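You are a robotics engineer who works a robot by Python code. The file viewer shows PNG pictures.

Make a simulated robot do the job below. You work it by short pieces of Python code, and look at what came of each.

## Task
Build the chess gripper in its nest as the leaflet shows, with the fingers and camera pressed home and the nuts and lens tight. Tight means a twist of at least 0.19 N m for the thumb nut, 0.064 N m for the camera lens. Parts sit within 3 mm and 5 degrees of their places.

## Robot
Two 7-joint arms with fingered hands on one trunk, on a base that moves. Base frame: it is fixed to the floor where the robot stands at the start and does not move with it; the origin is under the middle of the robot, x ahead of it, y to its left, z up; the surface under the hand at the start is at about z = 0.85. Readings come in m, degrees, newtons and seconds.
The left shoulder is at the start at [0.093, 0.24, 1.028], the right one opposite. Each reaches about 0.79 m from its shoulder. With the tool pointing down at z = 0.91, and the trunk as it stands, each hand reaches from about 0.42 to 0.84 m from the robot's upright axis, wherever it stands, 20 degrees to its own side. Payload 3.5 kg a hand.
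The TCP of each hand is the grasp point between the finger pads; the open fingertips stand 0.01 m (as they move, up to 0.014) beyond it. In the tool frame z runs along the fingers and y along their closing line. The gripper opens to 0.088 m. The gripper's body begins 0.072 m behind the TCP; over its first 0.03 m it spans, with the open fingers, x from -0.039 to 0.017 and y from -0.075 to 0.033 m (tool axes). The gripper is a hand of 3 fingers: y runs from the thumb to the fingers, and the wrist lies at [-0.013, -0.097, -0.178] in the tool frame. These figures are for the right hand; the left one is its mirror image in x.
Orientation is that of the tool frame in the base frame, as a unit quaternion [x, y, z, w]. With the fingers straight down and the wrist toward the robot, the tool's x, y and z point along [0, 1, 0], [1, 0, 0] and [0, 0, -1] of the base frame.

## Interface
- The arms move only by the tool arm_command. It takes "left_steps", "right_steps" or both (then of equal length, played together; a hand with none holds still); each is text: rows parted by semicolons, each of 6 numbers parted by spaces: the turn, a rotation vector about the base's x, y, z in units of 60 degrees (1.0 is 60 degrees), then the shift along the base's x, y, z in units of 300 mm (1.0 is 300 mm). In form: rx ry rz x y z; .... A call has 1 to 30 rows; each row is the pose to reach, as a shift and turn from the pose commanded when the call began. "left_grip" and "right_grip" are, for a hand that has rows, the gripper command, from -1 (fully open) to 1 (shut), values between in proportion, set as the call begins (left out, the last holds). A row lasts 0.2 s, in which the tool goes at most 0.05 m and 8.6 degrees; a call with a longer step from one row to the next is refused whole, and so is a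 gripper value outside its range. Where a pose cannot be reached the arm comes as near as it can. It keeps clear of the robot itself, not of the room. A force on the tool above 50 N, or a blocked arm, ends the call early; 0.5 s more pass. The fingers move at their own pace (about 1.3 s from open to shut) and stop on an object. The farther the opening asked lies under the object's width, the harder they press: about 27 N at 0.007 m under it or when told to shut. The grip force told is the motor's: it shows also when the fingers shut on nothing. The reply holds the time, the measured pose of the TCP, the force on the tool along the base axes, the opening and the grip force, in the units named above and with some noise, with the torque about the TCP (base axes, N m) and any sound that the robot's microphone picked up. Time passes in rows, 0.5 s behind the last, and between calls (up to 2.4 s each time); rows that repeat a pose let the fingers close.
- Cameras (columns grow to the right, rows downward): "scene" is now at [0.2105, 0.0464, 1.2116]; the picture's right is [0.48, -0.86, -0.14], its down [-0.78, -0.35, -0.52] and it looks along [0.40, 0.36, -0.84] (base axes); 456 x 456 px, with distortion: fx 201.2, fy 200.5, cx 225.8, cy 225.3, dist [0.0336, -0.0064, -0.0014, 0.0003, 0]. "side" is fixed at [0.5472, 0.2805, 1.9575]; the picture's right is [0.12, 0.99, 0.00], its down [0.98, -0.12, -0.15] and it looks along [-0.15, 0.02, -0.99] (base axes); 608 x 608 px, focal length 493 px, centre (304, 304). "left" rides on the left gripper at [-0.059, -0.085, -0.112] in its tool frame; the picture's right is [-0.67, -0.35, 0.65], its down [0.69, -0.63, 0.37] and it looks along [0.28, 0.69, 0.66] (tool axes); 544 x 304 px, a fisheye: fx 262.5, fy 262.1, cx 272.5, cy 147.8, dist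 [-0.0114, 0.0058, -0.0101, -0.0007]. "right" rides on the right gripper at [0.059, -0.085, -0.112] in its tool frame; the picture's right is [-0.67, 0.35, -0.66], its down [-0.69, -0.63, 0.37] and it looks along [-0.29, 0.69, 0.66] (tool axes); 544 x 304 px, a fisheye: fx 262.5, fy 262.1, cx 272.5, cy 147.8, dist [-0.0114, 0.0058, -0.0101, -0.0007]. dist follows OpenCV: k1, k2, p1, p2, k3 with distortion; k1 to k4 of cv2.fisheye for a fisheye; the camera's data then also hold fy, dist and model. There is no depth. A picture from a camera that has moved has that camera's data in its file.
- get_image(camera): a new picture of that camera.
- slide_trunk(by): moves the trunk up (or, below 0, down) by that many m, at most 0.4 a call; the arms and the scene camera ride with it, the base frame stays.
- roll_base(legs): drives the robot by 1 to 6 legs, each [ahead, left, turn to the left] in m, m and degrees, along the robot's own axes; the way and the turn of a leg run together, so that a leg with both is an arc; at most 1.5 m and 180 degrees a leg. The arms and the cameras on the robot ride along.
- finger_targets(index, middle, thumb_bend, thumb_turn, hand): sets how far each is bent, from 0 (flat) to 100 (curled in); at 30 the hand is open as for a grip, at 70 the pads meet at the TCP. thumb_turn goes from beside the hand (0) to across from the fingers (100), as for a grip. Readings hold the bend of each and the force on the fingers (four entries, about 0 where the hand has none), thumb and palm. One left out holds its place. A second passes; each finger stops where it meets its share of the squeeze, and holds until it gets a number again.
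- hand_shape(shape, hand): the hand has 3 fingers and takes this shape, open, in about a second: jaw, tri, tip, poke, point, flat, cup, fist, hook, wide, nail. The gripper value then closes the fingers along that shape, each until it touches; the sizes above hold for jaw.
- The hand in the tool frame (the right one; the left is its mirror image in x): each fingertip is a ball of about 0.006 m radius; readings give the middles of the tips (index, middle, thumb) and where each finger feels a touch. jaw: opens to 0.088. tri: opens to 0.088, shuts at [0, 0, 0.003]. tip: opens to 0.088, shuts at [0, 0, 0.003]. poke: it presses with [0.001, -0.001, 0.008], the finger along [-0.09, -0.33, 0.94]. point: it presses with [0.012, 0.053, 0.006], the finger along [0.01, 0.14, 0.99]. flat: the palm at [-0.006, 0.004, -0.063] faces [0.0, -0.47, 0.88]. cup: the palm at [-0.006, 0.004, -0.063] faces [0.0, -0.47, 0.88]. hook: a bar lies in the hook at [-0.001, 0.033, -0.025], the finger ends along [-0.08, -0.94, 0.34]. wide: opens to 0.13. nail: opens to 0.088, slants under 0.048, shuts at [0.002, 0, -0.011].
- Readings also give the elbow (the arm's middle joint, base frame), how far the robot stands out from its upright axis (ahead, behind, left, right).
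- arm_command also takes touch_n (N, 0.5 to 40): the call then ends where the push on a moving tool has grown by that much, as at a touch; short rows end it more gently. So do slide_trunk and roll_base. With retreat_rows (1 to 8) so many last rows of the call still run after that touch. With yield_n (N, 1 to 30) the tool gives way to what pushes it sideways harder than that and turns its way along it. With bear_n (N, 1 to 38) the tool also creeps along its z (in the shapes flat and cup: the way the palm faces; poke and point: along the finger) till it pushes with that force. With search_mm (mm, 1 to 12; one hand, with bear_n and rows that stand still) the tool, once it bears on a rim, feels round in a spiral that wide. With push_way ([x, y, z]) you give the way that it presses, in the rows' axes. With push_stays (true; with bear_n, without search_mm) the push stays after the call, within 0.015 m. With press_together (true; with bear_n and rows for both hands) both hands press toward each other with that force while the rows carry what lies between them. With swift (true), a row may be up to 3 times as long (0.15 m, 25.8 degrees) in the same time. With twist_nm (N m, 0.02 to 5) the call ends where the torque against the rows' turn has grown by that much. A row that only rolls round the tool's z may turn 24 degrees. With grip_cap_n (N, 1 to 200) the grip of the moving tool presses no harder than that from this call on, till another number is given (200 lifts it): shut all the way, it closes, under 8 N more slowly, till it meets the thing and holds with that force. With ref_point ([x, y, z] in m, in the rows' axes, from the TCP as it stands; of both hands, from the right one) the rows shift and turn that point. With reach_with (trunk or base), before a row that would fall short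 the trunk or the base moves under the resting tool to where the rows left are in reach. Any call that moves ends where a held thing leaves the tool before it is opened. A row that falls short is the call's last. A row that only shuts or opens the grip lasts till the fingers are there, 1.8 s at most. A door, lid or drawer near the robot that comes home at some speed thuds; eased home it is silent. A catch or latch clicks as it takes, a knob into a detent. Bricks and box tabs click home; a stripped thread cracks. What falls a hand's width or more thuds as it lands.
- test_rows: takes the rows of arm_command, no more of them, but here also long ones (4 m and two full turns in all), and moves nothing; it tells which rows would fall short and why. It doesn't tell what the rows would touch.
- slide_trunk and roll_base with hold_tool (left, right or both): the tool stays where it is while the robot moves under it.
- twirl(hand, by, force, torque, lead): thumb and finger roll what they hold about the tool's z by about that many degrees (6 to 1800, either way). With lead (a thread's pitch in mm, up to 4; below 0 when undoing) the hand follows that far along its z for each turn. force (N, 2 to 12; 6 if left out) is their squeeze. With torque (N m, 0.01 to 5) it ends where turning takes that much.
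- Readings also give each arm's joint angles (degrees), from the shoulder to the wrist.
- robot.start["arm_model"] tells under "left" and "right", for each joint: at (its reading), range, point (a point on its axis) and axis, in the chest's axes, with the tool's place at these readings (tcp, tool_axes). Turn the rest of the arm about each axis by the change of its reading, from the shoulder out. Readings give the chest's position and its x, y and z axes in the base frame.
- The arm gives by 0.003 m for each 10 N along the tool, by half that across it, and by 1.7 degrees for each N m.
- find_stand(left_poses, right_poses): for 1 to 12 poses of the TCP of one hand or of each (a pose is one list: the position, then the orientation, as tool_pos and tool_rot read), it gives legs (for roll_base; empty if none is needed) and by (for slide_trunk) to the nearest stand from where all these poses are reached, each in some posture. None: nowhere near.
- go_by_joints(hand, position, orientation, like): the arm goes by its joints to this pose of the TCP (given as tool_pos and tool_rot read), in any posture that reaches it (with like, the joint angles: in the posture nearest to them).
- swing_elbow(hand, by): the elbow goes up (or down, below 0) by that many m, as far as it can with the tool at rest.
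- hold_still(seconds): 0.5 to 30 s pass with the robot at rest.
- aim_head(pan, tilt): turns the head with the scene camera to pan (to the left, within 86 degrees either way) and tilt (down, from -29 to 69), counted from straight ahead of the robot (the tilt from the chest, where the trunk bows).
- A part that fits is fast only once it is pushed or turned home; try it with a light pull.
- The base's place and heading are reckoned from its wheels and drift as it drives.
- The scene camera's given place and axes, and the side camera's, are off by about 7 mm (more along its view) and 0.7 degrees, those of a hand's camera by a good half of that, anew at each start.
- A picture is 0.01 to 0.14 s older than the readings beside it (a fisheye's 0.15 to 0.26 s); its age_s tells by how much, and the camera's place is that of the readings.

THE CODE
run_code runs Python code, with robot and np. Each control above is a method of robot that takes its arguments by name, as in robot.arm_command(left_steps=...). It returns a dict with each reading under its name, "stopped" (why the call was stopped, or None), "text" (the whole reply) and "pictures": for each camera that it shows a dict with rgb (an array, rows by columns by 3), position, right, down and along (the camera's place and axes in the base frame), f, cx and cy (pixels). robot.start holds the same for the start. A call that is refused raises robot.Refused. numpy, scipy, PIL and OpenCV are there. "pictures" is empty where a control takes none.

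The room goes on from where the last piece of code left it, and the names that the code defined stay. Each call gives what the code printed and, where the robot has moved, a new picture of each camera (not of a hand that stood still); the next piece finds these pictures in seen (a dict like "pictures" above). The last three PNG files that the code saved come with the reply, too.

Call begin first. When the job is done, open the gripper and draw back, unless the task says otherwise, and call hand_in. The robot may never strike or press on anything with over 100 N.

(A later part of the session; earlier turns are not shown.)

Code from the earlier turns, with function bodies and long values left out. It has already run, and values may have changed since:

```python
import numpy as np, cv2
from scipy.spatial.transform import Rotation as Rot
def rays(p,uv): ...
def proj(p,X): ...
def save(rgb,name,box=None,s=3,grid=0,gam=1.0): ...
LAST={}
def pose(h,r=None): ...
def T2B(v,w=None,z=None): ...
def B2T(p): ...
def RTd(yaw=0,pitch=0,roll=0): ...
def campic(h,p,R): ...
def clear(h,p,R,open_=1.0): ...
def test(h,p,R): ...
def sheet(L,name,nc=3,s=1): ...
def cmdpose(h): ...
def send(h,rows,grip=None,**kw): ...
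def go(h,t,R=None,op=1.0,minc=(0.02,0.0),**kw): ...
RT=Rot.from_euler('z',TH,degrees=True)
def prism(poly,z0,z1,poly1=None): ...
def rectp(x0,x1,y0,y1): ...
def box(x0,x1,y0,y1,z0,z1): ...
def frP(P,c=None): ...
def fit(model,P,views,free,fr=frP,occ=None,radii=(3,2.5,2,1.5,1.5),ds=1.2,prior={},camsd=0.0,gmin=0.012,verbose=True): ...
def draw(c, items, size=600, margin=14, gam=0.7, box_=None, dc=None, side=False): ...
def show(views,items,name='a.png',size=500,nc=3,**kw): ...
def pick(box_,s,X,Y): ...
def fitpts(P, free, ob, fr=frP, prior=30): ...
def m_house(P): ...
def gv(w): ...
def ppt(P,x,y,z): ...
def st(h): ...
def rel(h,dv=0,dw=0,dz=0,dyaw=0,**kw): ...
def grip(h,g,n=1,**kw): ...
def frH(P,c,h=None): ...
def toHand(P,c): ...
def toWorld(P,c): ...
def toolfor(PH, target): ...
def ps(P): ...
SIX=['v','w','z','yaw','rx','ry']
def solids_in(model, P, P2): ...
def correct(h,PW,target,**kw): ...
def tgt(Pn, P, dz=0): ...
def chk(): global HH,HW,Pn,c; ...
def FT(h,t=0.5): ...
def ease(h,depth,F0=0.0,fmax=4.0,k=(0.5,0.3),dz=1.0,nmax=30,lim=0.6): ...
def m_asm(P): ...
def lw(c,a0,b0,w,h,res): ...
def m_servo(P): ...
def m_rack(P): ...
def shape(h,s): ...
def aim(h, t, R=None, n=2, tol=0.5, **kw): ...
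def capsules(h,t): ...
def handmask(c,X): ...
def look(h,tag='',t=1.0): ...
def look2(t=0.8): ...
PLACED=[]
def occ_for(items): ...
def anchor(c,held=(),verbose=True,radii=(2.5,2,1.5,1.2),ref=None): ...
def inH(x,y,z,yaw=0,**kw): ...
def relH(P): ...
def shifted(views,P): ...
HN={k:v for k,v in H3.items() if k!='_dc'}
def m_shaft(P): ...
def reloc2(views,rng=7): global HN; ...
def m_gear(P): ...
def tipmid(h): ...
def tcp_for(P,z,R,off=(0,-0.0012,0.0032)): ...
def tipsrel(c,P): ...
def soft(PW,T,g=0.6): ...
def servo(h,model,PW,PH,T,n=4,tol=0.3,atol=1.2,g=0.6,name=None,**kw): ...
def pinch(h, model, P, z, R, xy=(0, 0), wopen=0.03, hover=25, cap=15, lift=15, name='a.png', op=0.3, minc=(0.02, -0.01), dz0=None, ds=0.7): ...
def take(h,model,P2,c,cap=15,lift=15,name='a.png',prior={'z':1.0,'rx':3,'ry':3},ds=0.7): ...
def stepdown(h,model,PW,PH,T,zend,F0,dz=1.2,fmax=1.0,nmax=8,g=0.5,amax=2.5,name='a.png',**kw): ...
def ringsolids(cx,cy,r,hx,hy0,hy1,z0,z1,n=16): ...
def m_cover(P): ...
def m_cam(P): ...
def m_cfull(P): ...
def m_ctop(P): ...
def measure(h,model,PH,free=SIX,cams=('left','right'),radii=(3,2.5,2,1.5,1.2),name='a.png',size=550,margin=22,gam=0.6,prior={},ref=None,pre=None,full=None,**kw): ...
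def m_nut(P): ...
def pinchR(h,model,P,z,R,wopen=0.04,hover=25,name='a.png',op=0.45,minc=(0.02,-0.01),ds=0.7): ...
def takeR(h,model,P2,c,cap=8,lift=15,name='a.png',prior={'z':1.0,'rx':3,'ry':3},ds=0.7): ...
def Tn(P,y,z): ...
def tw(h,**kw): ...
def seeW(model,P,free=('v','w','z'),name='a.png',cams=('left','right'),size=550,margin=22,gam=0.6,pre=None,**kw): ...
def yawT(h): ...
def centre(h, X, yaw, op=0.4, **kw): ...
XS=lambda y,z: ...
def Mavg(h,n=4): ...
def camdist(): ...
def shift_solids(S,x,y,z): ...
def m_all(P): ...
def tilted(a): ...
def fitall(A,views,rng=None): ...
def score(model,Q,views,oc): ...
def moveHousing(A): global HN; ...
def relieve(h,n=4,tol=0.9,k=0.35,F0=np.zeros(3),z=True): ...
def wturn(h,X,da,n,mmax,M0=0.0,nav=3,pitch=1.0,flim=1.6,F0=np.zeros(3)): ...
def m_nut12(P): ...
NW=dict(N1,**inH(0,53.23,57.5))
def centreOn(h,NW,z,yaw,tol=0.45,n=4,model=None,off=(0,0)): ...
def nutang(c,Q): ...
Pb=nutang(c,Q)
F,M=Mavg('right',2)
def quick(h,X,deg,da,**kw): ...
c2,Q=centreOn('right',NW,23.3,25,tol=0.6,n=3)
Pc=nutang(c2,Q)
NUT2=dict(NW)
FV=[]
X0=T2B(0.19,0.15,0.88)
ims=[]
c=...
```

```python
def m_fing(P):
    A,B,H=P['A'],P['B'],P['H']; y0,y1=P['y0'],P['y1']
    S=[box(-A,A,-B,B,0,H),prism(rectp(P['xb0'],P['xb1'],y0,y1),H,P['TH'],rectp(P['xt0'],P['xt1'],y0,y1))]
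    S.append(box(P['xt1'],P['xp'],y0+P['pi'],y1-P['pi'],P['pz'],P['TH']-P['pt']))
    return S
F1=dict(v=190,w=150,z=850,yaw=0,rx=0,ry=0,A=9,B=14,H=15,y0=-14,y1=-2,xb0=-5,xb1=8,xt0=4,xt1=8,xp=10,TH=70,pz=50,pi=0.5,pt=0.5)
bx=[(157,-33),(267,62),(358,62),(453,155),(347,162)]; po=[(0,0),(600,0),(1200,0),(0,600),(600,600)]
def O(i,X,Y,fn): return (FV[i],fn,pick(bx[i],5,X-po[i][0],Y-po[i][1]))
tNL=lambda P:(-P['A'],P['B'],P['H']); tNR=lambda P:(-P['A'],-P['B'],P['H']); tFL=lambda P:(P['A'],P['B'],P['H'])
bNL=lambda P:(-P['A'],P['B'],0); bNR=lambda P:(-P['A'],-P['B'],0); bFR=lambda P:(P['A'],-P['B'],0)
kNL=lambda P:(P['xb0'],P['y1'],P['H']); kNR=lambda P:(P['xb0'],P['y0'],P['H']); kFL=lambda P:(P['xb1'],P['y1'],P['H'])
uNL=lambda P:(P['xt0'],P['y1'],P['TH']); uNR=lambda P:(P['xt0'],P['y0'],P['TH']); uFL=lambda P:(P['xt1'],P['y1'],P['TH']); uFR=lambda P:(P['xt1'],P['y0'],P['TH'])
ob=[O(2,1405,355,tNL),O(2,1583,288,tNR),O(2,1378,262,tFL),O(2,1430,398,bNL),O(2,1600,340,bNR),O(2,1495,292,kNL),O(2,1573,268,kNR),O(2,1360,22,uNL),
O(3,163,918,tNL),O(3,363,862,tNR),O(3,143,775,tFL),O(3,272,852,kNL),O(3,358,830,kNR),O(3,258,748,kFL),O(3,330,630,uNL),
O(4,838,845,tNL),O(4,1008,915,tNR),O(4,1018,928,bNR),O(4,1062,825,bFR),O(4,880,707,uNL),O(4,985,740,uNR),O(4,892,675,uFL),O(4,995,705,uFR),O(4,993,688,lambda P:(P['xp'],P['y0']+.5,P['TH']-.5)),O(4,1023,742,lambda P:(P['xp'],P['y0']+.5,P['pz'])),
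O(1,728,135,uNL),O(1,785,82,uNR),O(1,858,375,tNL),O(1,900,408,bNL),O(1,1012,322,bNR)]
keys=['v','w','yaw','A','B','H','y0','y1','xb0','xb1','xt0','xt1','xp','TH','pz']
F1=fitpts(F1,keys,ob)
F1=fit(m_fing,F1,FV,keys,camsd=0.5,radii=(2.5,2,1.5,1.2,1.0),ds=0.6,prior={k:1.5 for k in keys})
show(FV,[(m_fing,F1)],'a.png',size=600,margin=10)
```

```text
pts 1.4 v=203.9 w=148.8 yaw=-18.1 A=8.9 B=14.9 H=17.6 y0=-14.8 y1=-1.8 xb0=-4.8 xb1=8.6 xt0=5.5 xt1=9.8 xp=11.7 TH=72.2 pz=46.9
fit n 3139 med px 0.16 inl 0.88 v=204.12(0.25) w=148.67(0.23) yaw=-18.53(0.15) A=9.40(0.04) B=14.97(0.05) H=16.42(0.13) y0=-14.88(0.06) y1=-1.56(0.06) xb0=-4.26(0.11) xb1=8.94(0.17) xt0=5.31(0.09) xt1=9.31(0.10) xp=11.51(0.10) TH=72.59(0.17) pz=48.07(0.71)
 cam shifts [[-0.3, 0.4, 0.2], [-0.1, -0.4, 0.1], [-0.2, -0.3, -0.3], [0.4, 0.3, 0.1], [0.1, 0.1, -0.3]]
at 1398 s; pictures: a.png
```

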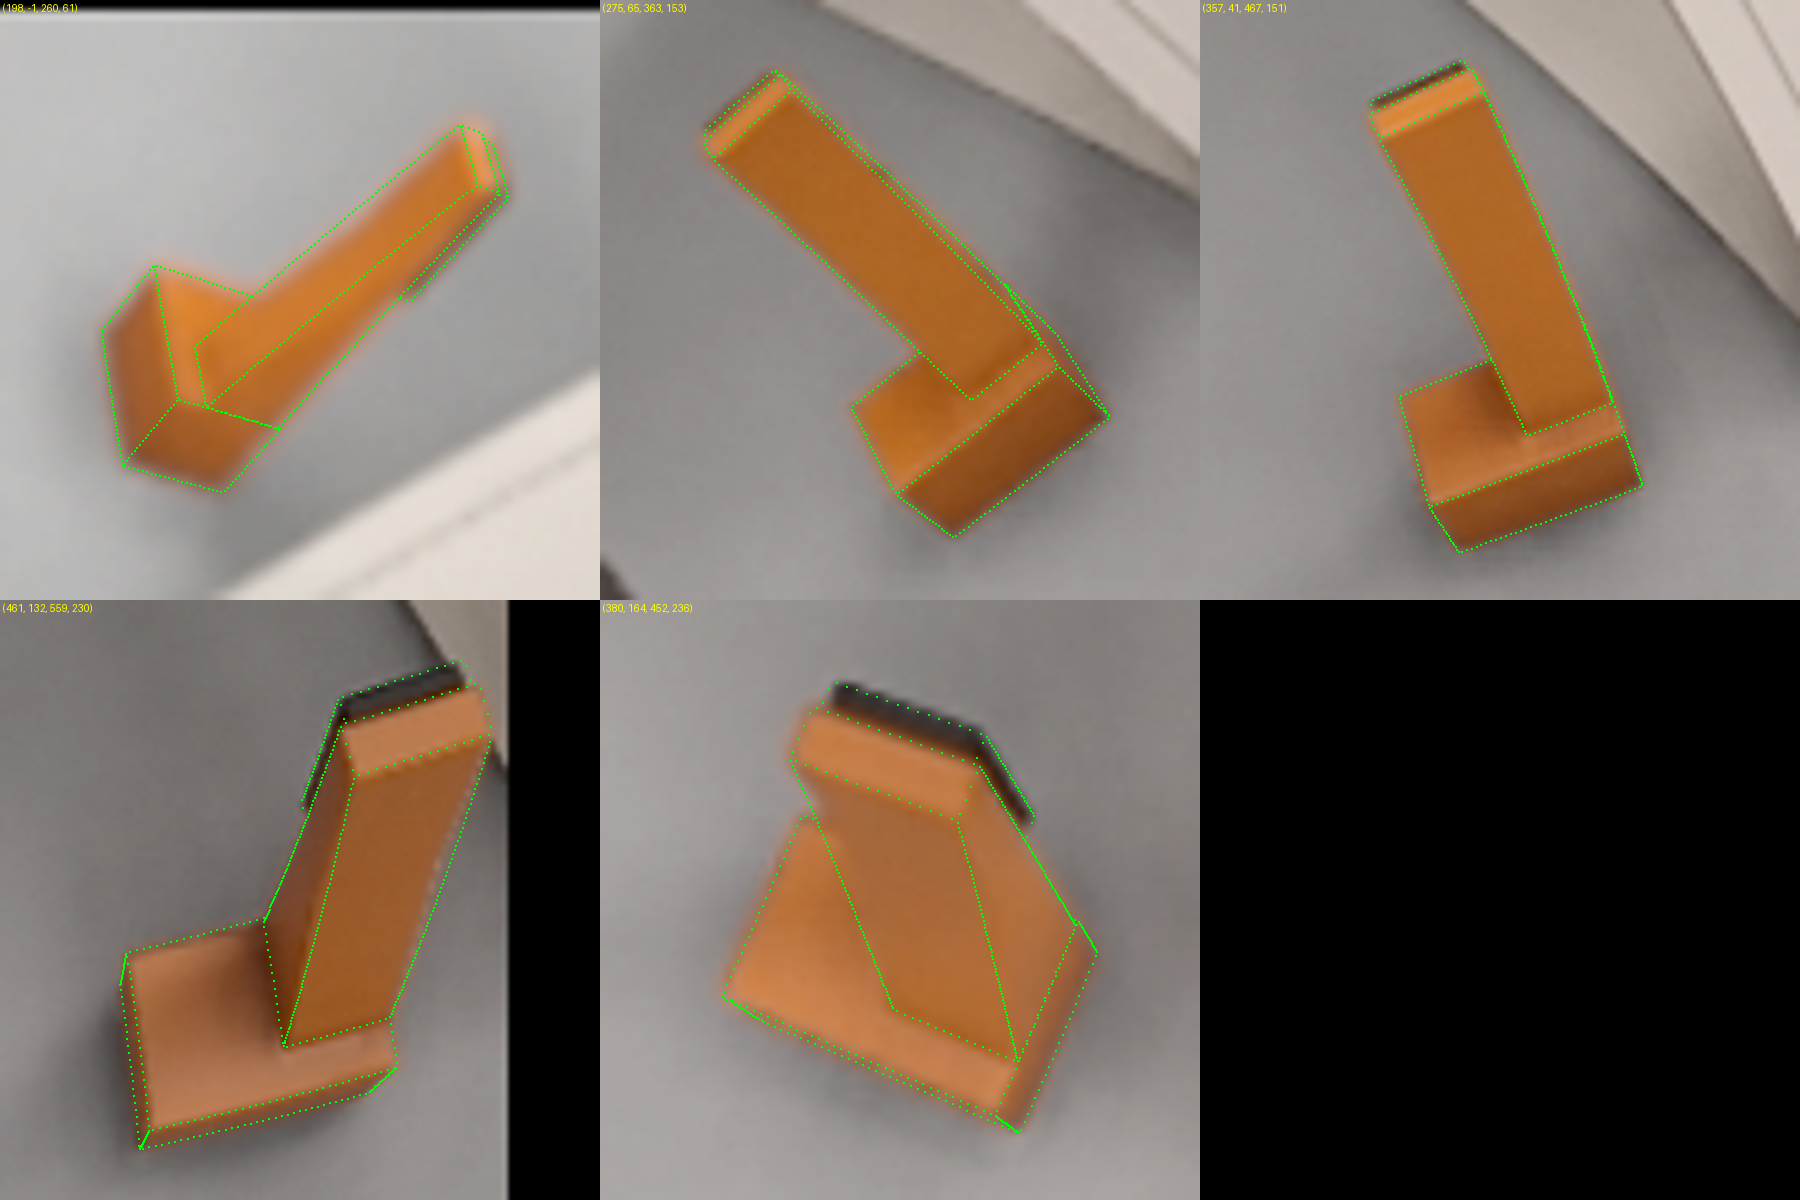

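```python
F1.pop('_dc',None)
def gripR(P,lean,h='left',flip=False):
    return RTd(P['yaw']+(-90 if flip else 90),0,-lean if h=='left' else lean)
def gx(P,z): return ((P['xb0']+(P['xt0']-P['xb0'])*(z-P['H'])/(P['TH']-P['H']))+9.2)/2
def tcpF(P,z,R): return B2T(T2B(ppt(P,gx(P,z),-8.2,z))-R.apply([0,-0.0005,0.003]))
FT1=dict(F1,**inH(15.5-7.2,23.5,73.5+2,yaw=-90))
tips=np.array([[0,0.0105,0.003],[0.007,-0.003,-0.047],[0,-0.0115,0.0025]])
ims=[]
for lean,z in[(0,48),(10,42),(15,38),(20,35)]:
    R=gripR(F1,lean); t=tcpF(F1,z,R); R2=gripR(FT1,lean); t2=tcpF(FT1,z,R2)
    print(lean,z,'zax',(RT.inv()*R).apply([0,0,1]).round(2),np.round(clear('left',T2B(t),R,0.3),3),test('left',T2B(t),R)[:60].replace('\n',' '))
    c=campic('left',T2B(t2),R2); c.update(cam='left',tp=T2B(t2),tR=R2,tips=tips,others=[],rgb=np.zeros((304,544,3),np.uint8)+60)
    ims.append(draw(c,[(m_fing,FT1),(m_all,dict(HN,ry1=23.5,ry2=-23.5),frP,occ_for([(m_fing,FT1)]))],450,margin=30))
    top=R2.inv().apply(T2B(ppt(FT1,7,-8.2,72.6))-T2B(t2)); print('   blade top in tool',top*1000)
sheet(ims,'a.png',4)
```

```text
0 48 zax [ 0.  0. -1.] [0.004 0.041] every row is in reach left fingertips at the last pose, as n
   blade top in tool [ -1.8376  -0.5    -21.6   ]
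10 42 zax [ 0.16 -0.06 -0.98] [0.005 0.033] every row is in reach left fingertips at the last pose, as n
   blade top in tool [ -7.6267  -0.5    -26.7273]
15 38 zax [ 0.25 -0.08 -0.97] [0.005 0.029] every row is in reach left fingertips at the last pose, as n
   blade top in tool [-11.553   -0.5    -29.7249]
20 35 zax [ 0.32 -0.11 -0.94] [0.005 0.025] every row is in reach left fingertips at the last pose, as n
   blade top in tool [-15.6274  -0.5    -31.3252]
at 1398 s; pictures: scene, side, a.png
```

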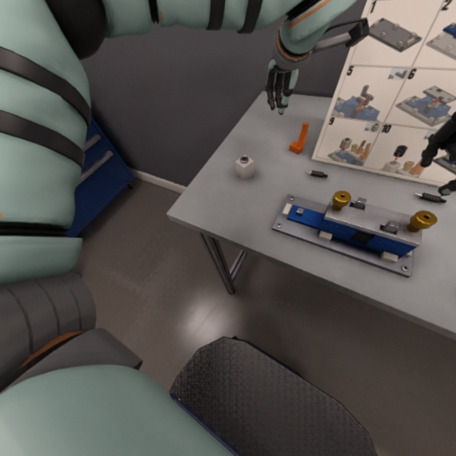

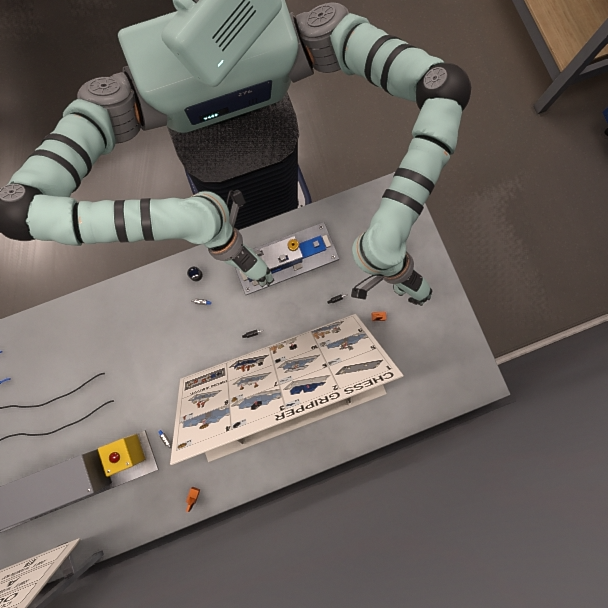

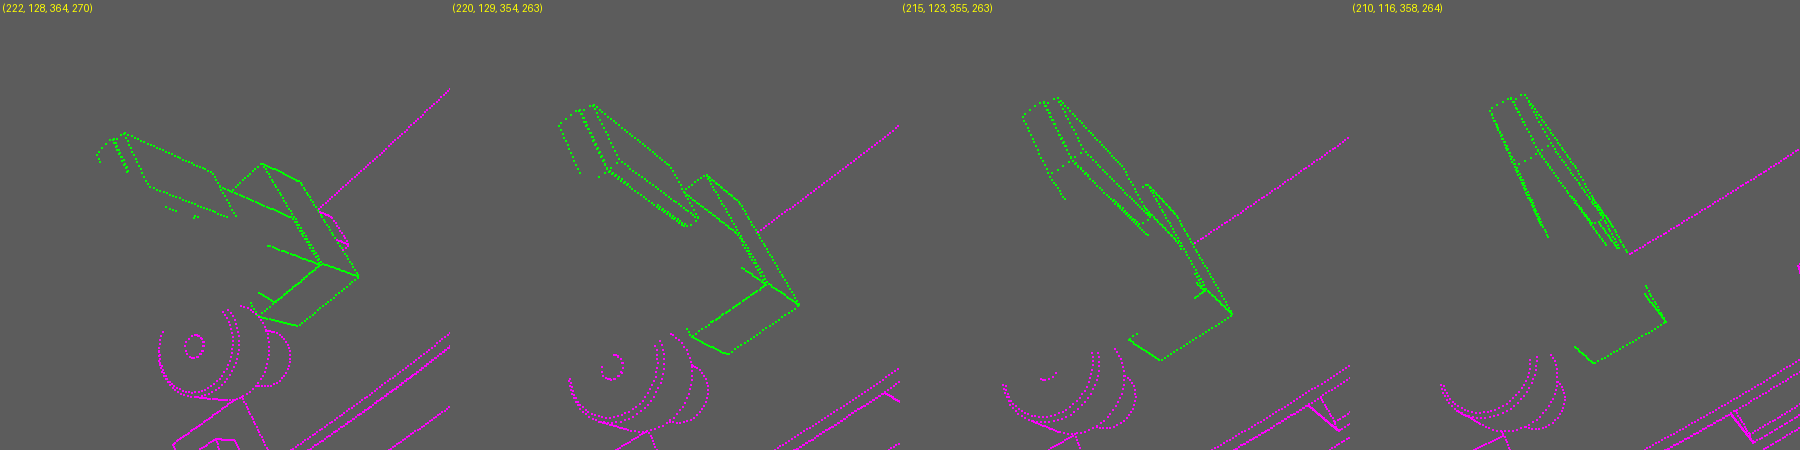

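```python
go('left',np.array([0.18,0.19,0.975]),RTd(50),op=0.15,step=0.015)
shape('left','tip'); grip('left',gv(0.028))
R=gripR(F1,12); zg=42
t=tcpF(F1,zg+45,R); go('left',t+[-0.01,0.01,0.01],R,op=0.25,step=0.012,minc=(0.0,0)); go('left',t,R,op=0.25,step=0.008,minc=(0.0,0))
c=look('left'); P1=fit(m_fing,F1,[c],['v','w','yaw'],ds=0.7); P1.pop('_dc')
print(tipsrel(c,P1)); st('left')
show([c],[(m_fing,P1)],'a.png',size=600,margin=30,gam=0.6)
```

```text
left T [181.6 190.1 973.5] F [-0.3  0.  -0.2] M [ 0.03 -0.01  0.02] w 0.0825 gf 0.1 ff [0.0, 0.1, 0.0, 0.0, 0.1, 0.1] tips [[-0.6, 47.7, 1.9], [8.5, -3.4, -39.8], [0.0, -49.8, 1.4]]
left T [181.6 190.1 973.5] F [-0.2 -0.3 -0.1] M [ 0.02 -0.03  0.  ] w 0.0274 gf 0.1 ff [0.0, 0.1, 0.1, 0.0, 0.0, 0.0] tips [[-0.8, 20.1, 2.6], [8.5, -3.4, -39.8], [0.2, -20.6, 3.0]]
fit n 465 med px 0.24 inl 0.81 v=204.16(0.05) w=148.33(0.08) yaw=-17.94(0.26)
[[ 10.4  13.6  86.2]
 [ -7.7  -9.8 125.7]
 [  9.1 -27.1  85.4]]
left T [210.  139.  937.9] F [-0.1  0.2  0.2] M [-0.03  0.02 -0.01] w 0.0278 gf 0.0 ff [0.1, 0.0, 0.0, 0.0, 0.0, 0.1] tips [[-0.8, 20.1, 2.6], [8.5, -3.4, -39.8], [0.2, -20.6, 3.0]]
at 1406 s; pictures: scene, left, side, a.png
```

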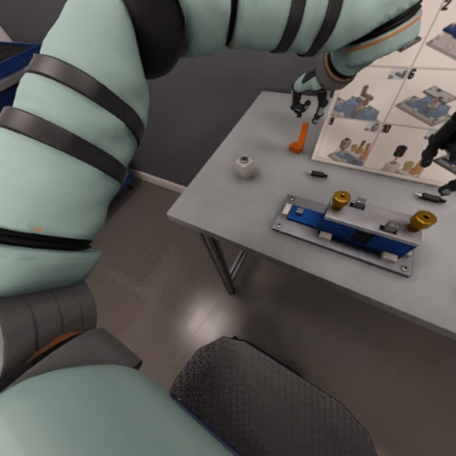

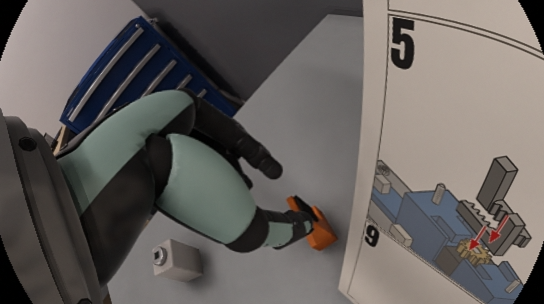

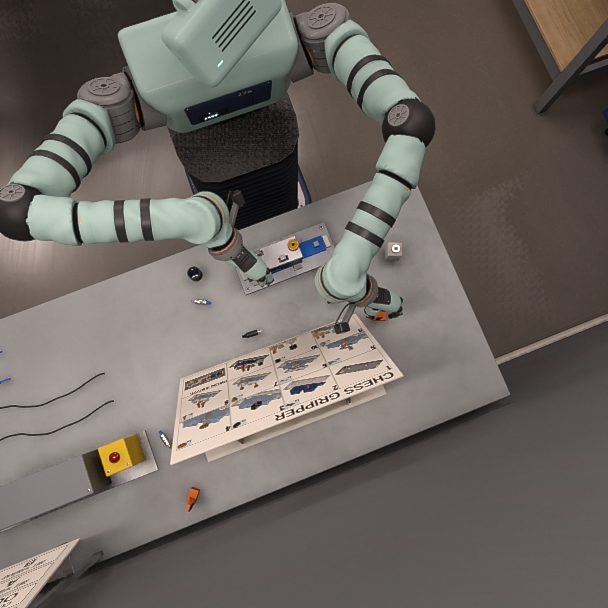

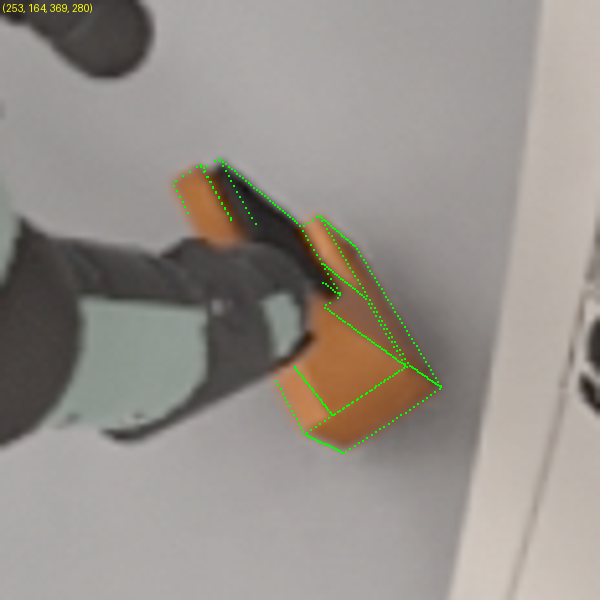

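```python
def centreP(h,model,P,tgt_,n=4,tol=0.5,free=('v','w','z','yaw'),ds=0.7):
    for i in range(n):
        c=look(h); P2=fit(model,P,[c],list(free),ds=ds,prior={'z':0.4,'yaw':0.7},radii=(2.5,2,1.5,1.2),verbose=False); P2.pop('_dc')
        t=tipsrel(c,P2); m=(t[0]+t[2])/2; e=np.array(tgt_)-m; print(t[[0,2]].tolist(),'off',e.round(1),'yaw %.1f'%P2['yaw'],'F',RT.inv().apply(LAST[h+'_mean force']).round(1))
        if (np.abs(e[:2]).max()<tol and abs(e[2])<1.5) or i==n-1: break
        rel(h,*(0.6*Rot.from_euler('z',P2['yaw'],degrees=True).apply(e)),step=0.002)
    return P2,c
R=gripR(P1,12)
r=go('left',tcpF(P1,zg,R),R,op=0.25,step=0.004,touch_n=1.5,minc=(0.0,0)); print(r['stopped'])
P2,c=centreP('left',m_fing,P1,(gx(F1,zg),-8.2,zg))
show([c],[(m_fing,P2)],'a.png',size=600,margin=30,gam=0.6)
```

```text
None
[[6.3, 12.4, 41.1], [4.8, -28.3, 40.3]] off [-0.9 -0.2  1.3] yaw -17.3 F [ 0.  -0.2 -0.2]
[[6.0, 13.1, 41.8], [6.7, -27.6, 41.0]] off [-1.7 -0.9  0.6] yaw -20.3 F [-0.   0.   0.1]
[[4.8, 12.7, 41.6], [3.4, -28.0, 40.8]] off [ 0.6 -0.5  0.8] yaw -17.4 F [0.1 0.2 0.1]
[[4.7, 12.5, 42.1], [3.3, -28.2, 41.3]] off [ 0.7 -0.3  0.3] yaw -17.3 F [ 0. -0. -0.]
at 1414 s; pictures: scene, left, side, a.png
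```

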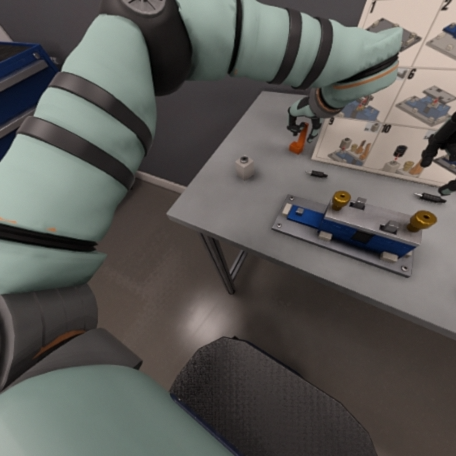

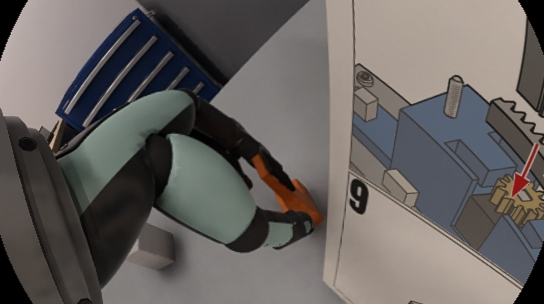

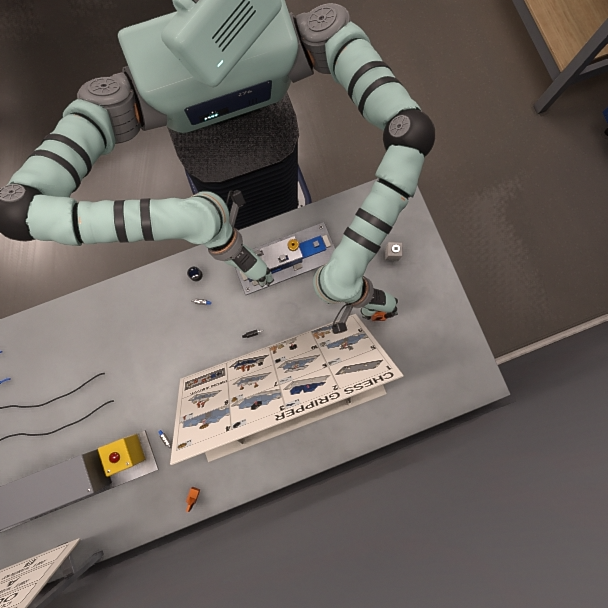

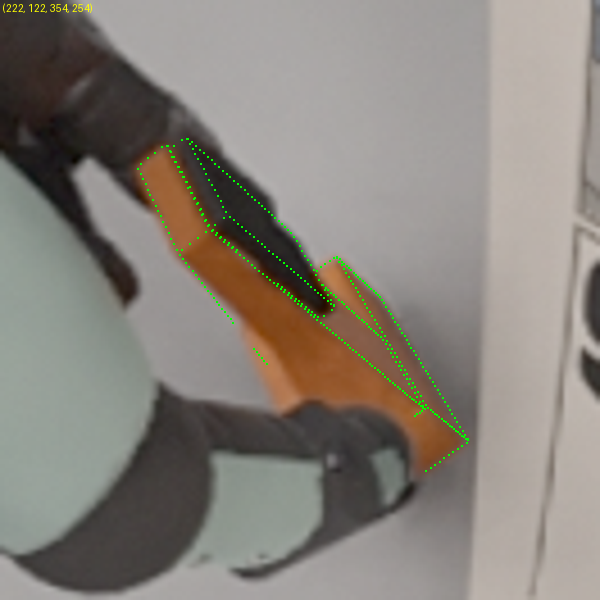

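```python
P2['yaw']=-18.0
grip('left',gv(0.019))
PH=take('left',m_fing,P2,c,cap=8,lift=12,prior={'z':1.0,'rx':3,'ry':3,'yaw':3}); print(ps(PH),LAST['left_touch'])
```

```text
left T [206.  139.5 894.5] F [ 0.1 -0.1 -0.1] M [ 0.01 -0.01  0.02] w 0.0178 gf 0.2 ff [0.1, 0.0, 0.0, 0.0, 0.1, 0.0] tips [[0.5, 15.9, 4.0], [7.8, -2.8, -40.5], [-0.2, -17.1, 3.5]]
left T [206.  139.5 894.5] F [-0.1  0.1  0.1] M [ 0.01 -0.03 -0.01] w 0.0095 gf 8.2 ff [7.8, 0.0, 0.1, 0.1, 7.8, 0.1] tips [[-2.0, 9.6, 2.7], [7.7, -2.3, -46.8], [0.1, -10.8, 2.1]]
left T [204.7 140.1 906. ] F [ 0.2 -0.  -0.3] M [-0.02  0.    0.  ] w 0.0093 gf 7.7 ff [7.9, 0.0, 0.1, 0.0, 7.8, 0.0] tips [[-2.0, 9.6, 2.7], [6.8, -2.3, -48.4], [-0.9, -11.2, 2.1]]
fit n 456 med px 0.27 inl 0.79 v=7.15(0.26) w=10.79(0.20) z=-43.37(0.51) yaw=-91.86(0.27) rx=-2.36(0.29) ry=10.84(0.10)
world v=206.30 w=147.68 z=862.17 yaw=-19.91 rx=-1.77 ry=-1.02 [[4.8, 1.1, 42.4], [4.3, -19.7, 42.1]]
v=7.15 w=10.79 z=-43.37 yaw=-91.86 rx=-2.36 ry=10.84 [[-0.0018, 0.0067, 0.0029], None, [-0.0006, -0.0067, 0.0025]]
at 1420 s; pictures: scene, left, side, a.png
```

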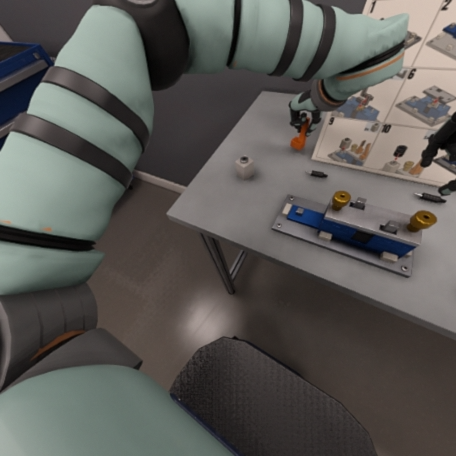

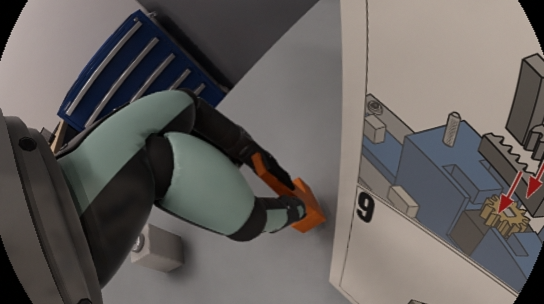

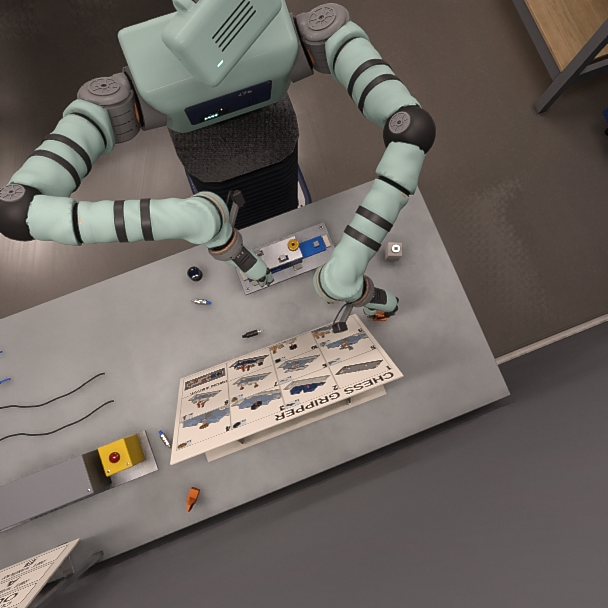

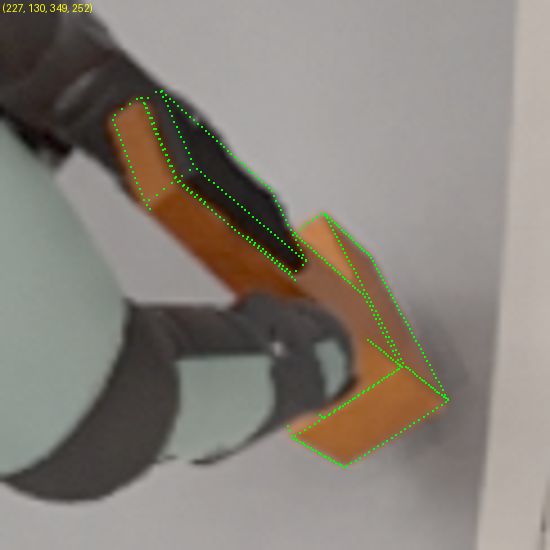

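```python
rel('left',dv=-25,dw=12,dz=25,step=0.008)
go('left',np.array([0.12,0.17,0.99]),RTd(40,0,-12),op=0.2,step=0.015,minc=(0.0,0))
go('left',np.array([0.06,0.15,1.04]),RTd(0,0,-12),op=0.2,step=0.015)
import itertools
for yl,rl in[(-20,-60),(-10,-60),(0,-60),(-20,-50),(0,-70)]:
    print('L',yl,rl,test('left',T2B(0.04,0.14,1.10),RTd(yl,0,rl))[:90].replace('\n',' '))
Rl=RTd(-10,0,-60); cl=dict(tp=T2B(0.04,0.14,1.10),tR=Rl); PWv=toWorld(PH,cl); Xs=T2B(ppt(PWv,0,3,0)); n=frP(PWv)[1].apply([0,0,-1]); print(B2T(Xs),RT.inv().apply(n))
for yr,pr,rr in[(20,0,45),(30,20,30),(30,30,30),(40,30,20),(20,20,45),(10,0,60)]:
    Rr=RTd(yr,pr,rr); c0=campic('right',np.zeros(3),Rr)
    for uv in[(180,50),(240,45)]:
        d=rays(c0,uv)[0]; p=Xs-d*0.15-c0['position']; inc=np.degrees(np.arccos(-d@n))
        print(yr,pr,rr,uv,'inc %.0f'%inc,B2T(p).round(3),np.round(clear('right',p,Rr,0.3),3),test('right',p,Rr)[:40].replace('\n',' '))
```

```text
L -20 -60 every row is in reach left fingertips at the last pose, as now bent (base frame): [[0.288,
L -10 -60 every row is in reach left fingertips at the last pose, as now bent (base frame): [[0.289,
L 0 -60 every row is in reach left fingertips at the last pose, as now bent (base frame): [[0.289,
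L -20 -50 every row is in reach left fingertips at the last pose, as now bent (base frame): [[0.288,
L 0 -70 every row is in reach left fingertips at the last pose, as now bent (base frame): [[0.289,
[0.0444 0.1064 1.069 ] [-0.1656 -0.7377 -0.6545]
20 0 45 (180, 50) inc 61 [0.043 0.046 0.995] [0.139 0.129] every row is in reach right fingertips a
20 0 45 (240, 45) inc 66 [0.017 0.066 0.997] [0.164 0.132] every row is in reach right fingertips a
30 20 30 (180, 50) inc 54 [0.081 0.042 1.008] [0.128 0.143] every row is in reach right fingertips a
30 20 30 (240, 45) inc 54 [0.053 0.058 0.997] [0.147 0.132] every row is in reach right fingertips a
30 30 30 (180, 50) inc 46 [0.09  0.047 1.009] [0.127 0.141] every row is in reach right fingertips a
30 30 30 (240, 45) inc 46 [0.064 0.064 0.995] [0.143 0.127] every row is in reach right fingertips a
40 30 20 (180, 50) inc 49 [0.1   0.045 1.021] [0.126 0.152] every row is in reach right fingertips a
40 30 20 (240, 45) inc 46 [0.074 0.058 1.003] [0.14  0.135] every row is in reach right fingertips a
20 20 45 (180, 50) inc 47 [0.069 0.055 0.992] [0.126 0.127] every row is in reach right fingertips a
20 20 45 (240, 45) inc 51 [0.042 0.075 0.988] [0.148 0.123] every row is in reach right fingertips a
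10 0 60 (180, 50) inc 53 [0.029 0.068 0.983] [0.144 0.116] every row is in reach right fingertips a
10 0 60 (240, 45) inc 62 [0.007 0.09  0.992] [0.169 0.126] every row is in reach right fingertips a
at 1426 s; pictures: scene, left, side
```

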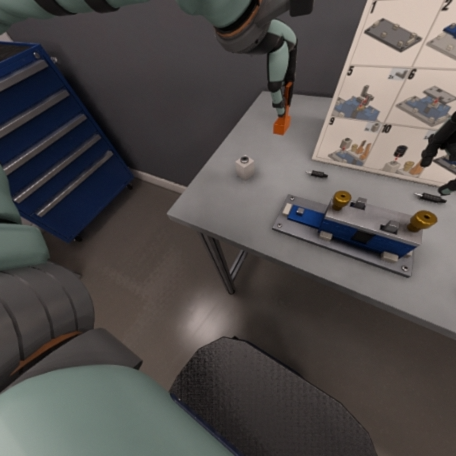

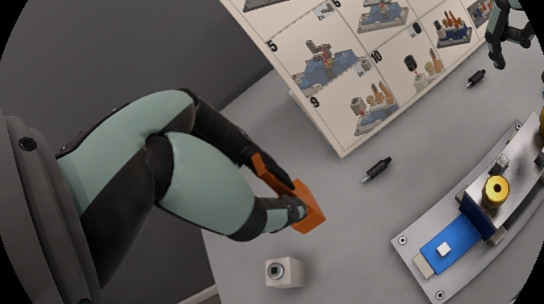

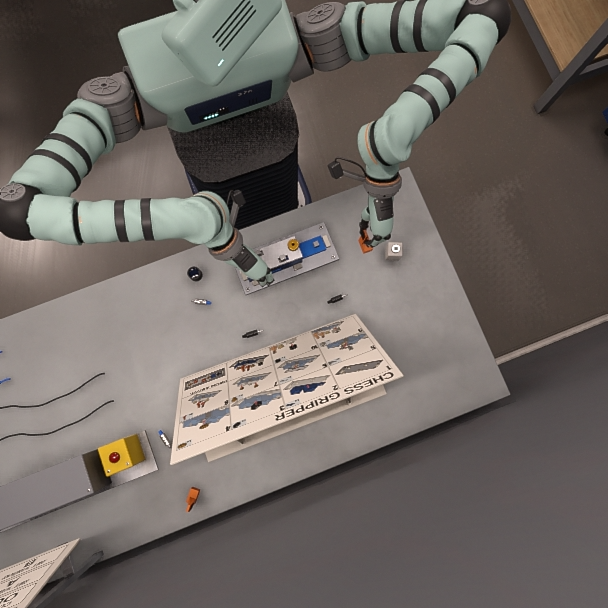

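```python
go('left',np.array([0.04,0.14,1.12]),Rl,op=0.2,step=0.015,astep=3)
grip('right',gv(0.012))
go('right',np.array([0.06,-0.02,1.015]),RTd(22,10,25),op=0.15,step=0.02)
go('right',np.array([0.065,0.05,1.014]),RTd(20,20,45),op=0.15,step=0.015)
L=look2(); print(B2T(LAST['right_elbow']))
PWv=toWorld(PH,L['left']); vs=[L['left'],L['right']]
PWv=fit(m_fing,PWv,vs,SIX,camsd=0.7,ds=0.7,radii=(4,3,2.5,2,1.5,1.2)); print(ps(toHand(PWv,L['left'])))
show(vs,[(m_fing,PWv)],'a.png',size=700,margin=10,gam=0.55,side=True)
```

```text
right T [ 39.7 -69.9 986.2] F [ 0.2 -0.1 -0.4] M [ 0.02  0.01 -0.03] w 0.0104 gf 0.1 ff [0.1, 0.0, 0.0, 0.0, 0.0, 0.0] tips [[0.5, 9.4, 3.0], [-7.6, -2.9, -41.2], [0.3, -11.1, 2.3]]
[-0.1082 -0.3972  1.0841]
fit n 803 med px 0.29 inl 0.82 v=40.94(0.51) w=108.67(0.55) z=1086.84(0.53) yaw=-100.52(0.29) rx=-1.19(0.23) ry=-47.35(0.08)
 cam shifts [[-0.1, 0.1, 0.2], [0.1, -0.1, -0.2]]
v=6.66 w=12.37 z=-42.63 yaw=-90.03 rx=-1.38 ry=12.82
at 1435 s; pictures: scene, right, left, side, a.png
```

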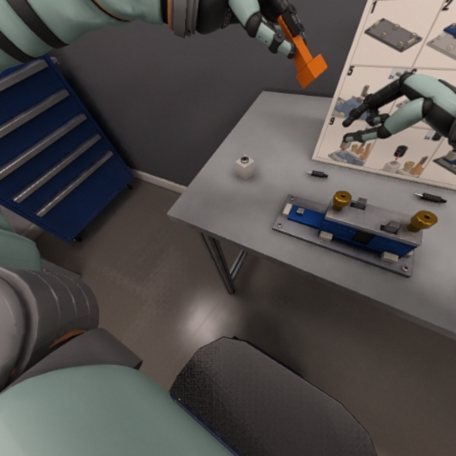

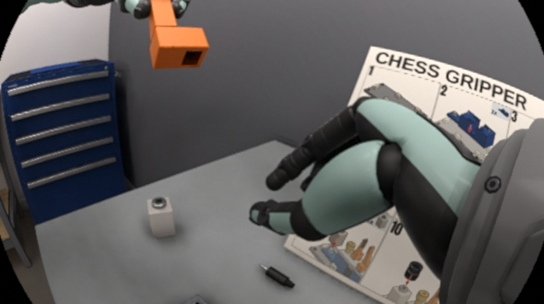

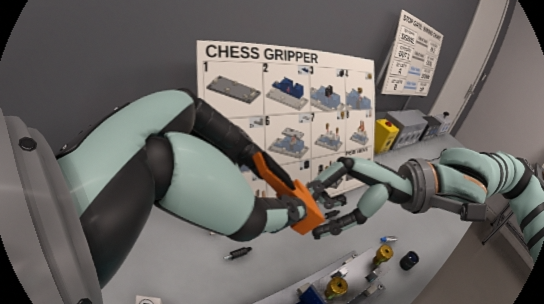

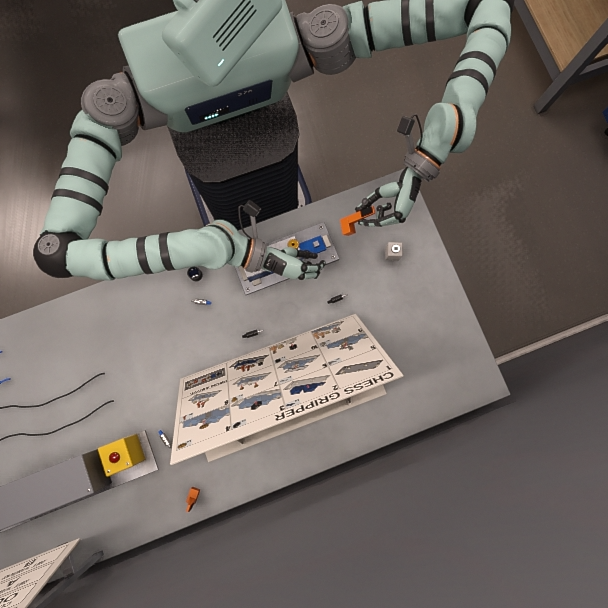

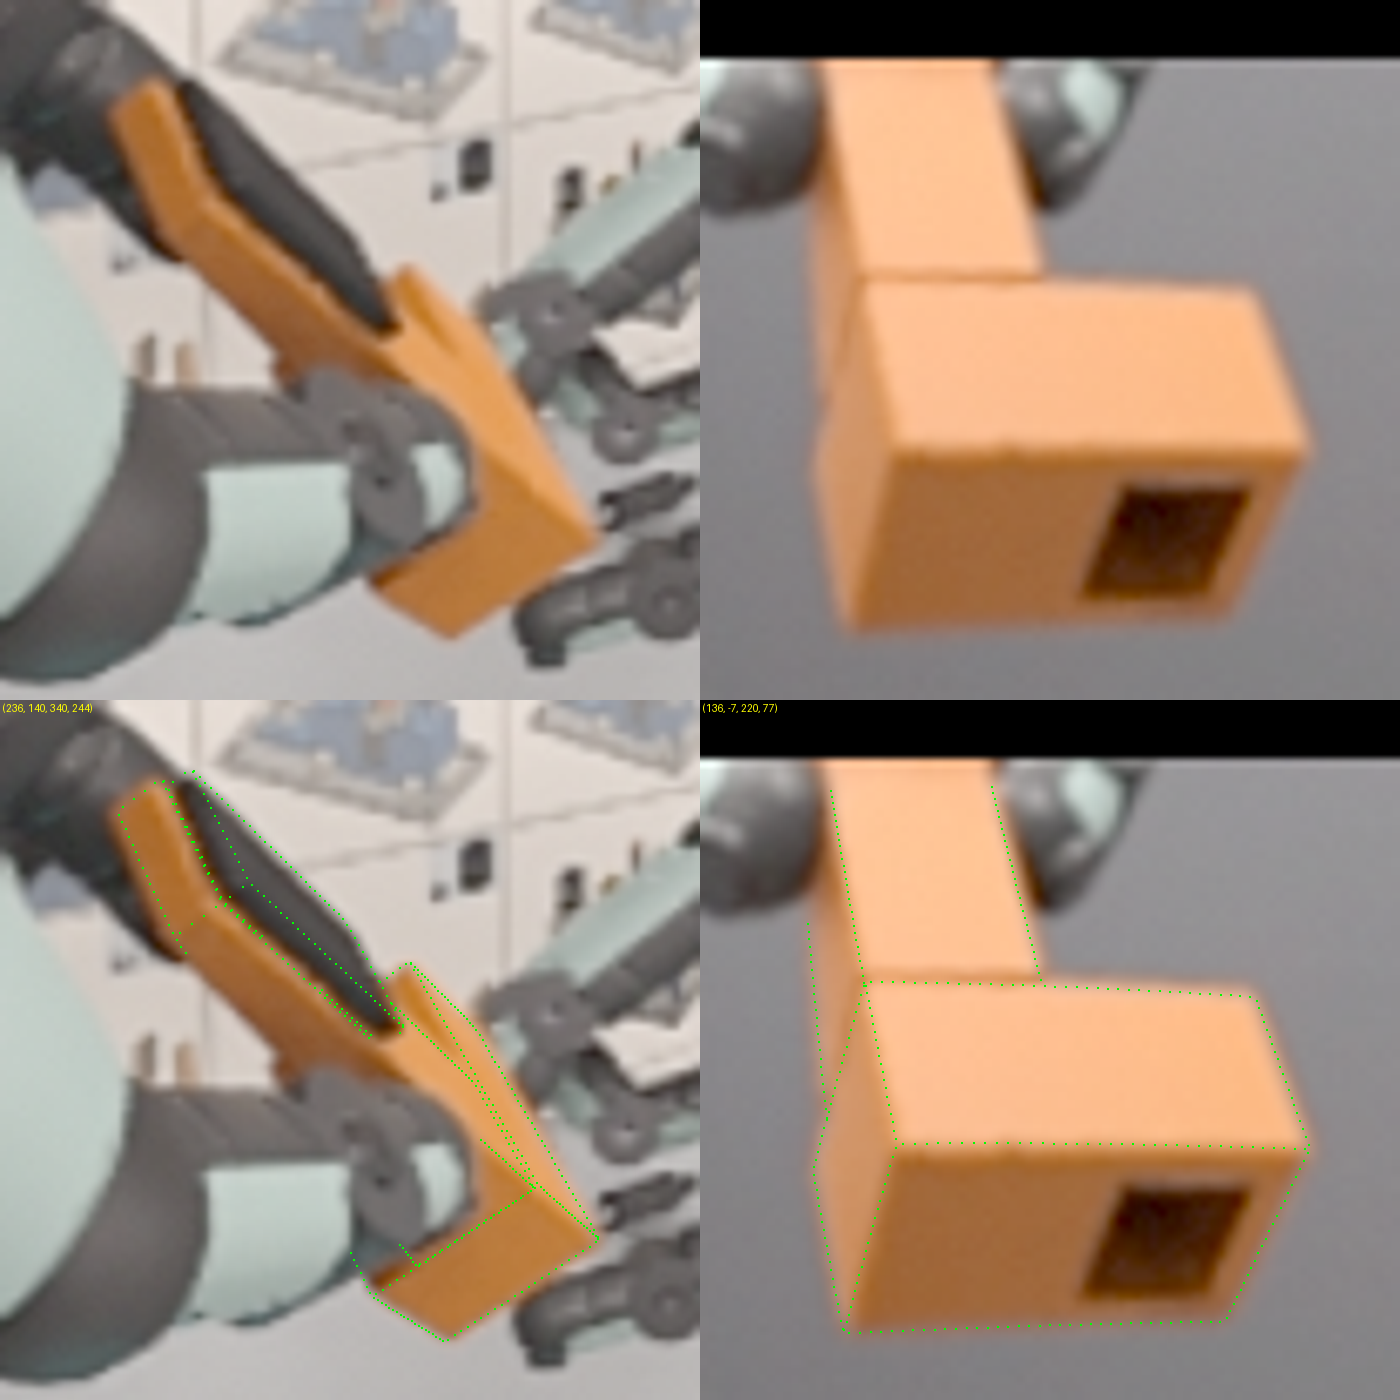

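```python
def m_fs(P): return m_fing(P)+[box(P['sx0'],P['sx1'],P['sy0'],P['sy1'],-0.3,0.0)]
Q=dict(PWv,sx0=-6,sx1=6,sy0=2,sy1=12); Q.pop('_dc',None)
Q=fit(m_fing,Q,[vs[1]],SIX,ds=0.5,radii=(2,1.5,1.2),prior={'v':1,'w':1,'z':1,'yaw':1,'rx':1,'ry':1}); Q.pop('_dc')
o,Rq=frP(Q); 
for X_,Y_ in[(1122,484),(1253,486),(1213,597),(1082,600),(897,447),(1310,450),(1230,617),(850,633)]:
    d=rays(vs[1],pick((136,-7),700/84,X_-700,Y_))[0]; C=Rq.inv().apply(vs[1]['position']-o)*1000; d=Rq.inv().apply(d); print((C-d*C[2]/d[2]).round(2))
go('right',np.array([0.06,-0.03,1.015]),RTd(22,10,25),op=0.15,step=0.02)
go('right',np.array([0.07,-0.11,0.975]),RTd(35),op=0.15,step=0.02)
go('left',np.array([0.05,0.10,1.04]),RTd(0,0,-12),op=0.2,step=0.015,astep=3)
c=look('left'); PH=fit(m_fing,PH,[c],SIX,fr=frH,radii=(3,2.5,2,1.5,1.2),ds=0.7,prior={'z':1,'rx':3,'ry':3,'yaw':3}); PH.pop('_dc'); print(ps(PH))
```

```text
fit n 508 med px 0.17 inl 0.96 v=40.72(0.15) w=108.65(0.27) z=1086.98(0.04) yaw=-100.56(0.32) rx=-0.68(0.22) ry=-46.08(0.26)
[5.72 1.91 0.  ]
[ 5.62 11.88  0.  ]
[-6.71 13.09  0.  ]
[-6.73  2.6   0.  ]
[  9.52 -15.06  -0.  ]
[ 9.49 14.83  0.  ]
[-9.13 15.34  0.  ]
[ -9.35 -14.49   0.  ]
fit n 468 med px 0.26 inl 0.82 v=6.46(0.29) w=12.26(0.25) z=-43.79(0.64) yaw=-89.16(0.24) rx=-1.92(0.29) ry=12.11(0.08)
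v=6.46 w=12.26 z=-43.79 yaw=-89.16 rx=-1.92 ry=12.11
at 1443 s; pictures: scene, right, left, side
```

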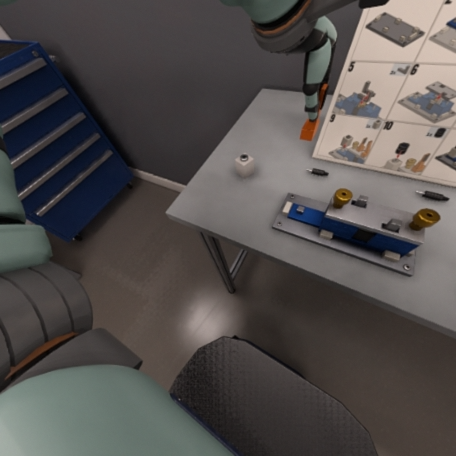

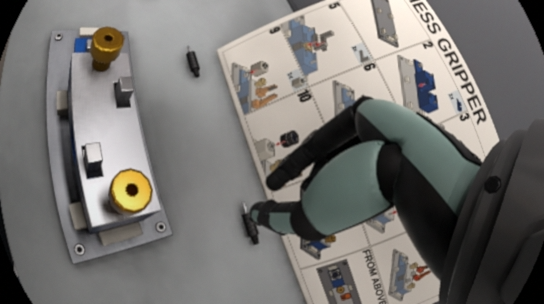

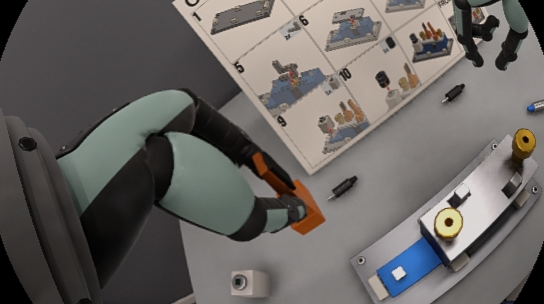

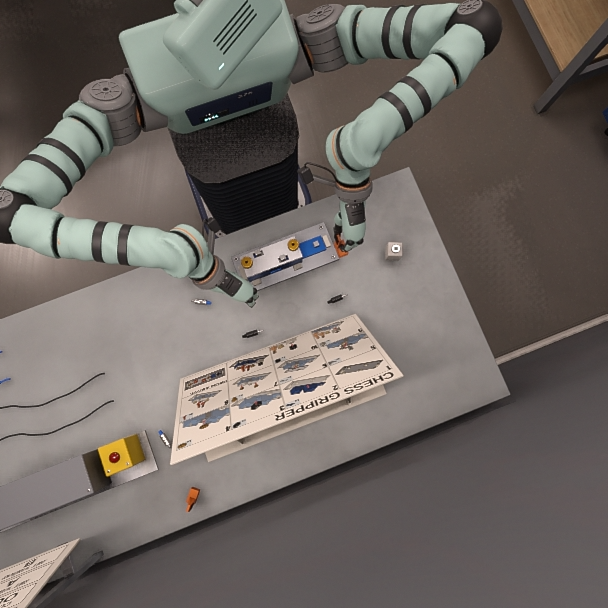

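```python
def m_post(P): return [box(-4.78,4.78,-5.63,5.63,-16.2,0)]
PS1=inH(15.6,23.5,73.5); PS2=inH(-15.6,-23.5,73.5)
def fitposts(views,P,name=None,free=('v','w','z','yaw')):
    oc=occ_for([(m_house,HN)]+[x for x in PLACED if x[0] is not m_rack])
    Q=fit(m_post,P,views,list(free),occ=oc,radii=(2,1.5,1.2,1.0),ds=0.4,prior={'yaw':2,'rx':1,'ry':1}); Q.pop('_dc'); print(relH(Q))
    if name: show(views,[(m_post,Q,frP,oc)],name,size=450,margin=10,gam=0.6,nc=4)
    return Q
PV=[]
L=look2(); PV+=[anchor(L['right'])]
T=dict(F1,**inH(15.6-7.2,23.5,73.5+30,yaw=-90)); p,R=toolfor(PH,T)
go('left',B2T(p)+[0,0,0.015],R,op=0.2,step=0.012)
go('right',np.array([0.07,-0.13,0.975]),RTd(38),op=0.15,step=0.02)
go('left',B2T(p),R,op=0.2,step=0.008); print(camdist())
PW,PH,vs=measure('left',m_fing,PH,pre=1,name='b.png'); PV+=vs
PS1=fitposts(PV,PS1,'a.png'); PS2=fitposts(PV,PS2,'c.png')
```

```text
anchor right [-0.  -0.1  0.3]; 0.1152779175791118
anchor left [1.2 0.6 0.2]; anchor right [ 0.4  0.3 -0.3]; fit n 657 med px 0.22 inl 0.77 v=7.42(0.08) w=-9.50(0.07) z=960.82(0.09) yaw=-90.08(0.20) rx=-0.05(0.14) ry=-0.17(0.08)
 in housing: x=8.28 y=23.13 z=102.54 yaw=-90.16 rx=-0.05 ry=-0.17
 in hand: v=6.45 w=12.02 z=-43.28 yaw=-89.37 rx=-1.97 ry=12.04
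fit n 574 med px 0.28 inl 0.75 v=13.63(0.08) w=-9.68(0.10) z=931.97(0.18) yaw=-0.31(0.63)
x=14.49 y=22.94 z=73.69 yaw=-0.38 rx=0.00 ry=0.00
fit n 544 med px 0.33 inl 0.71 v=-16.46(0.06) w=-56.49(0.08) z=930.03(0.22) yaw=0.06(0.61)
x=-15.66 y=-23.82 z=71.75 yaw=-0.02 rx=0.00 ry=0.00
at 1450 s; pictures: scene, right, left, side, b.png, a.png, c.png
```

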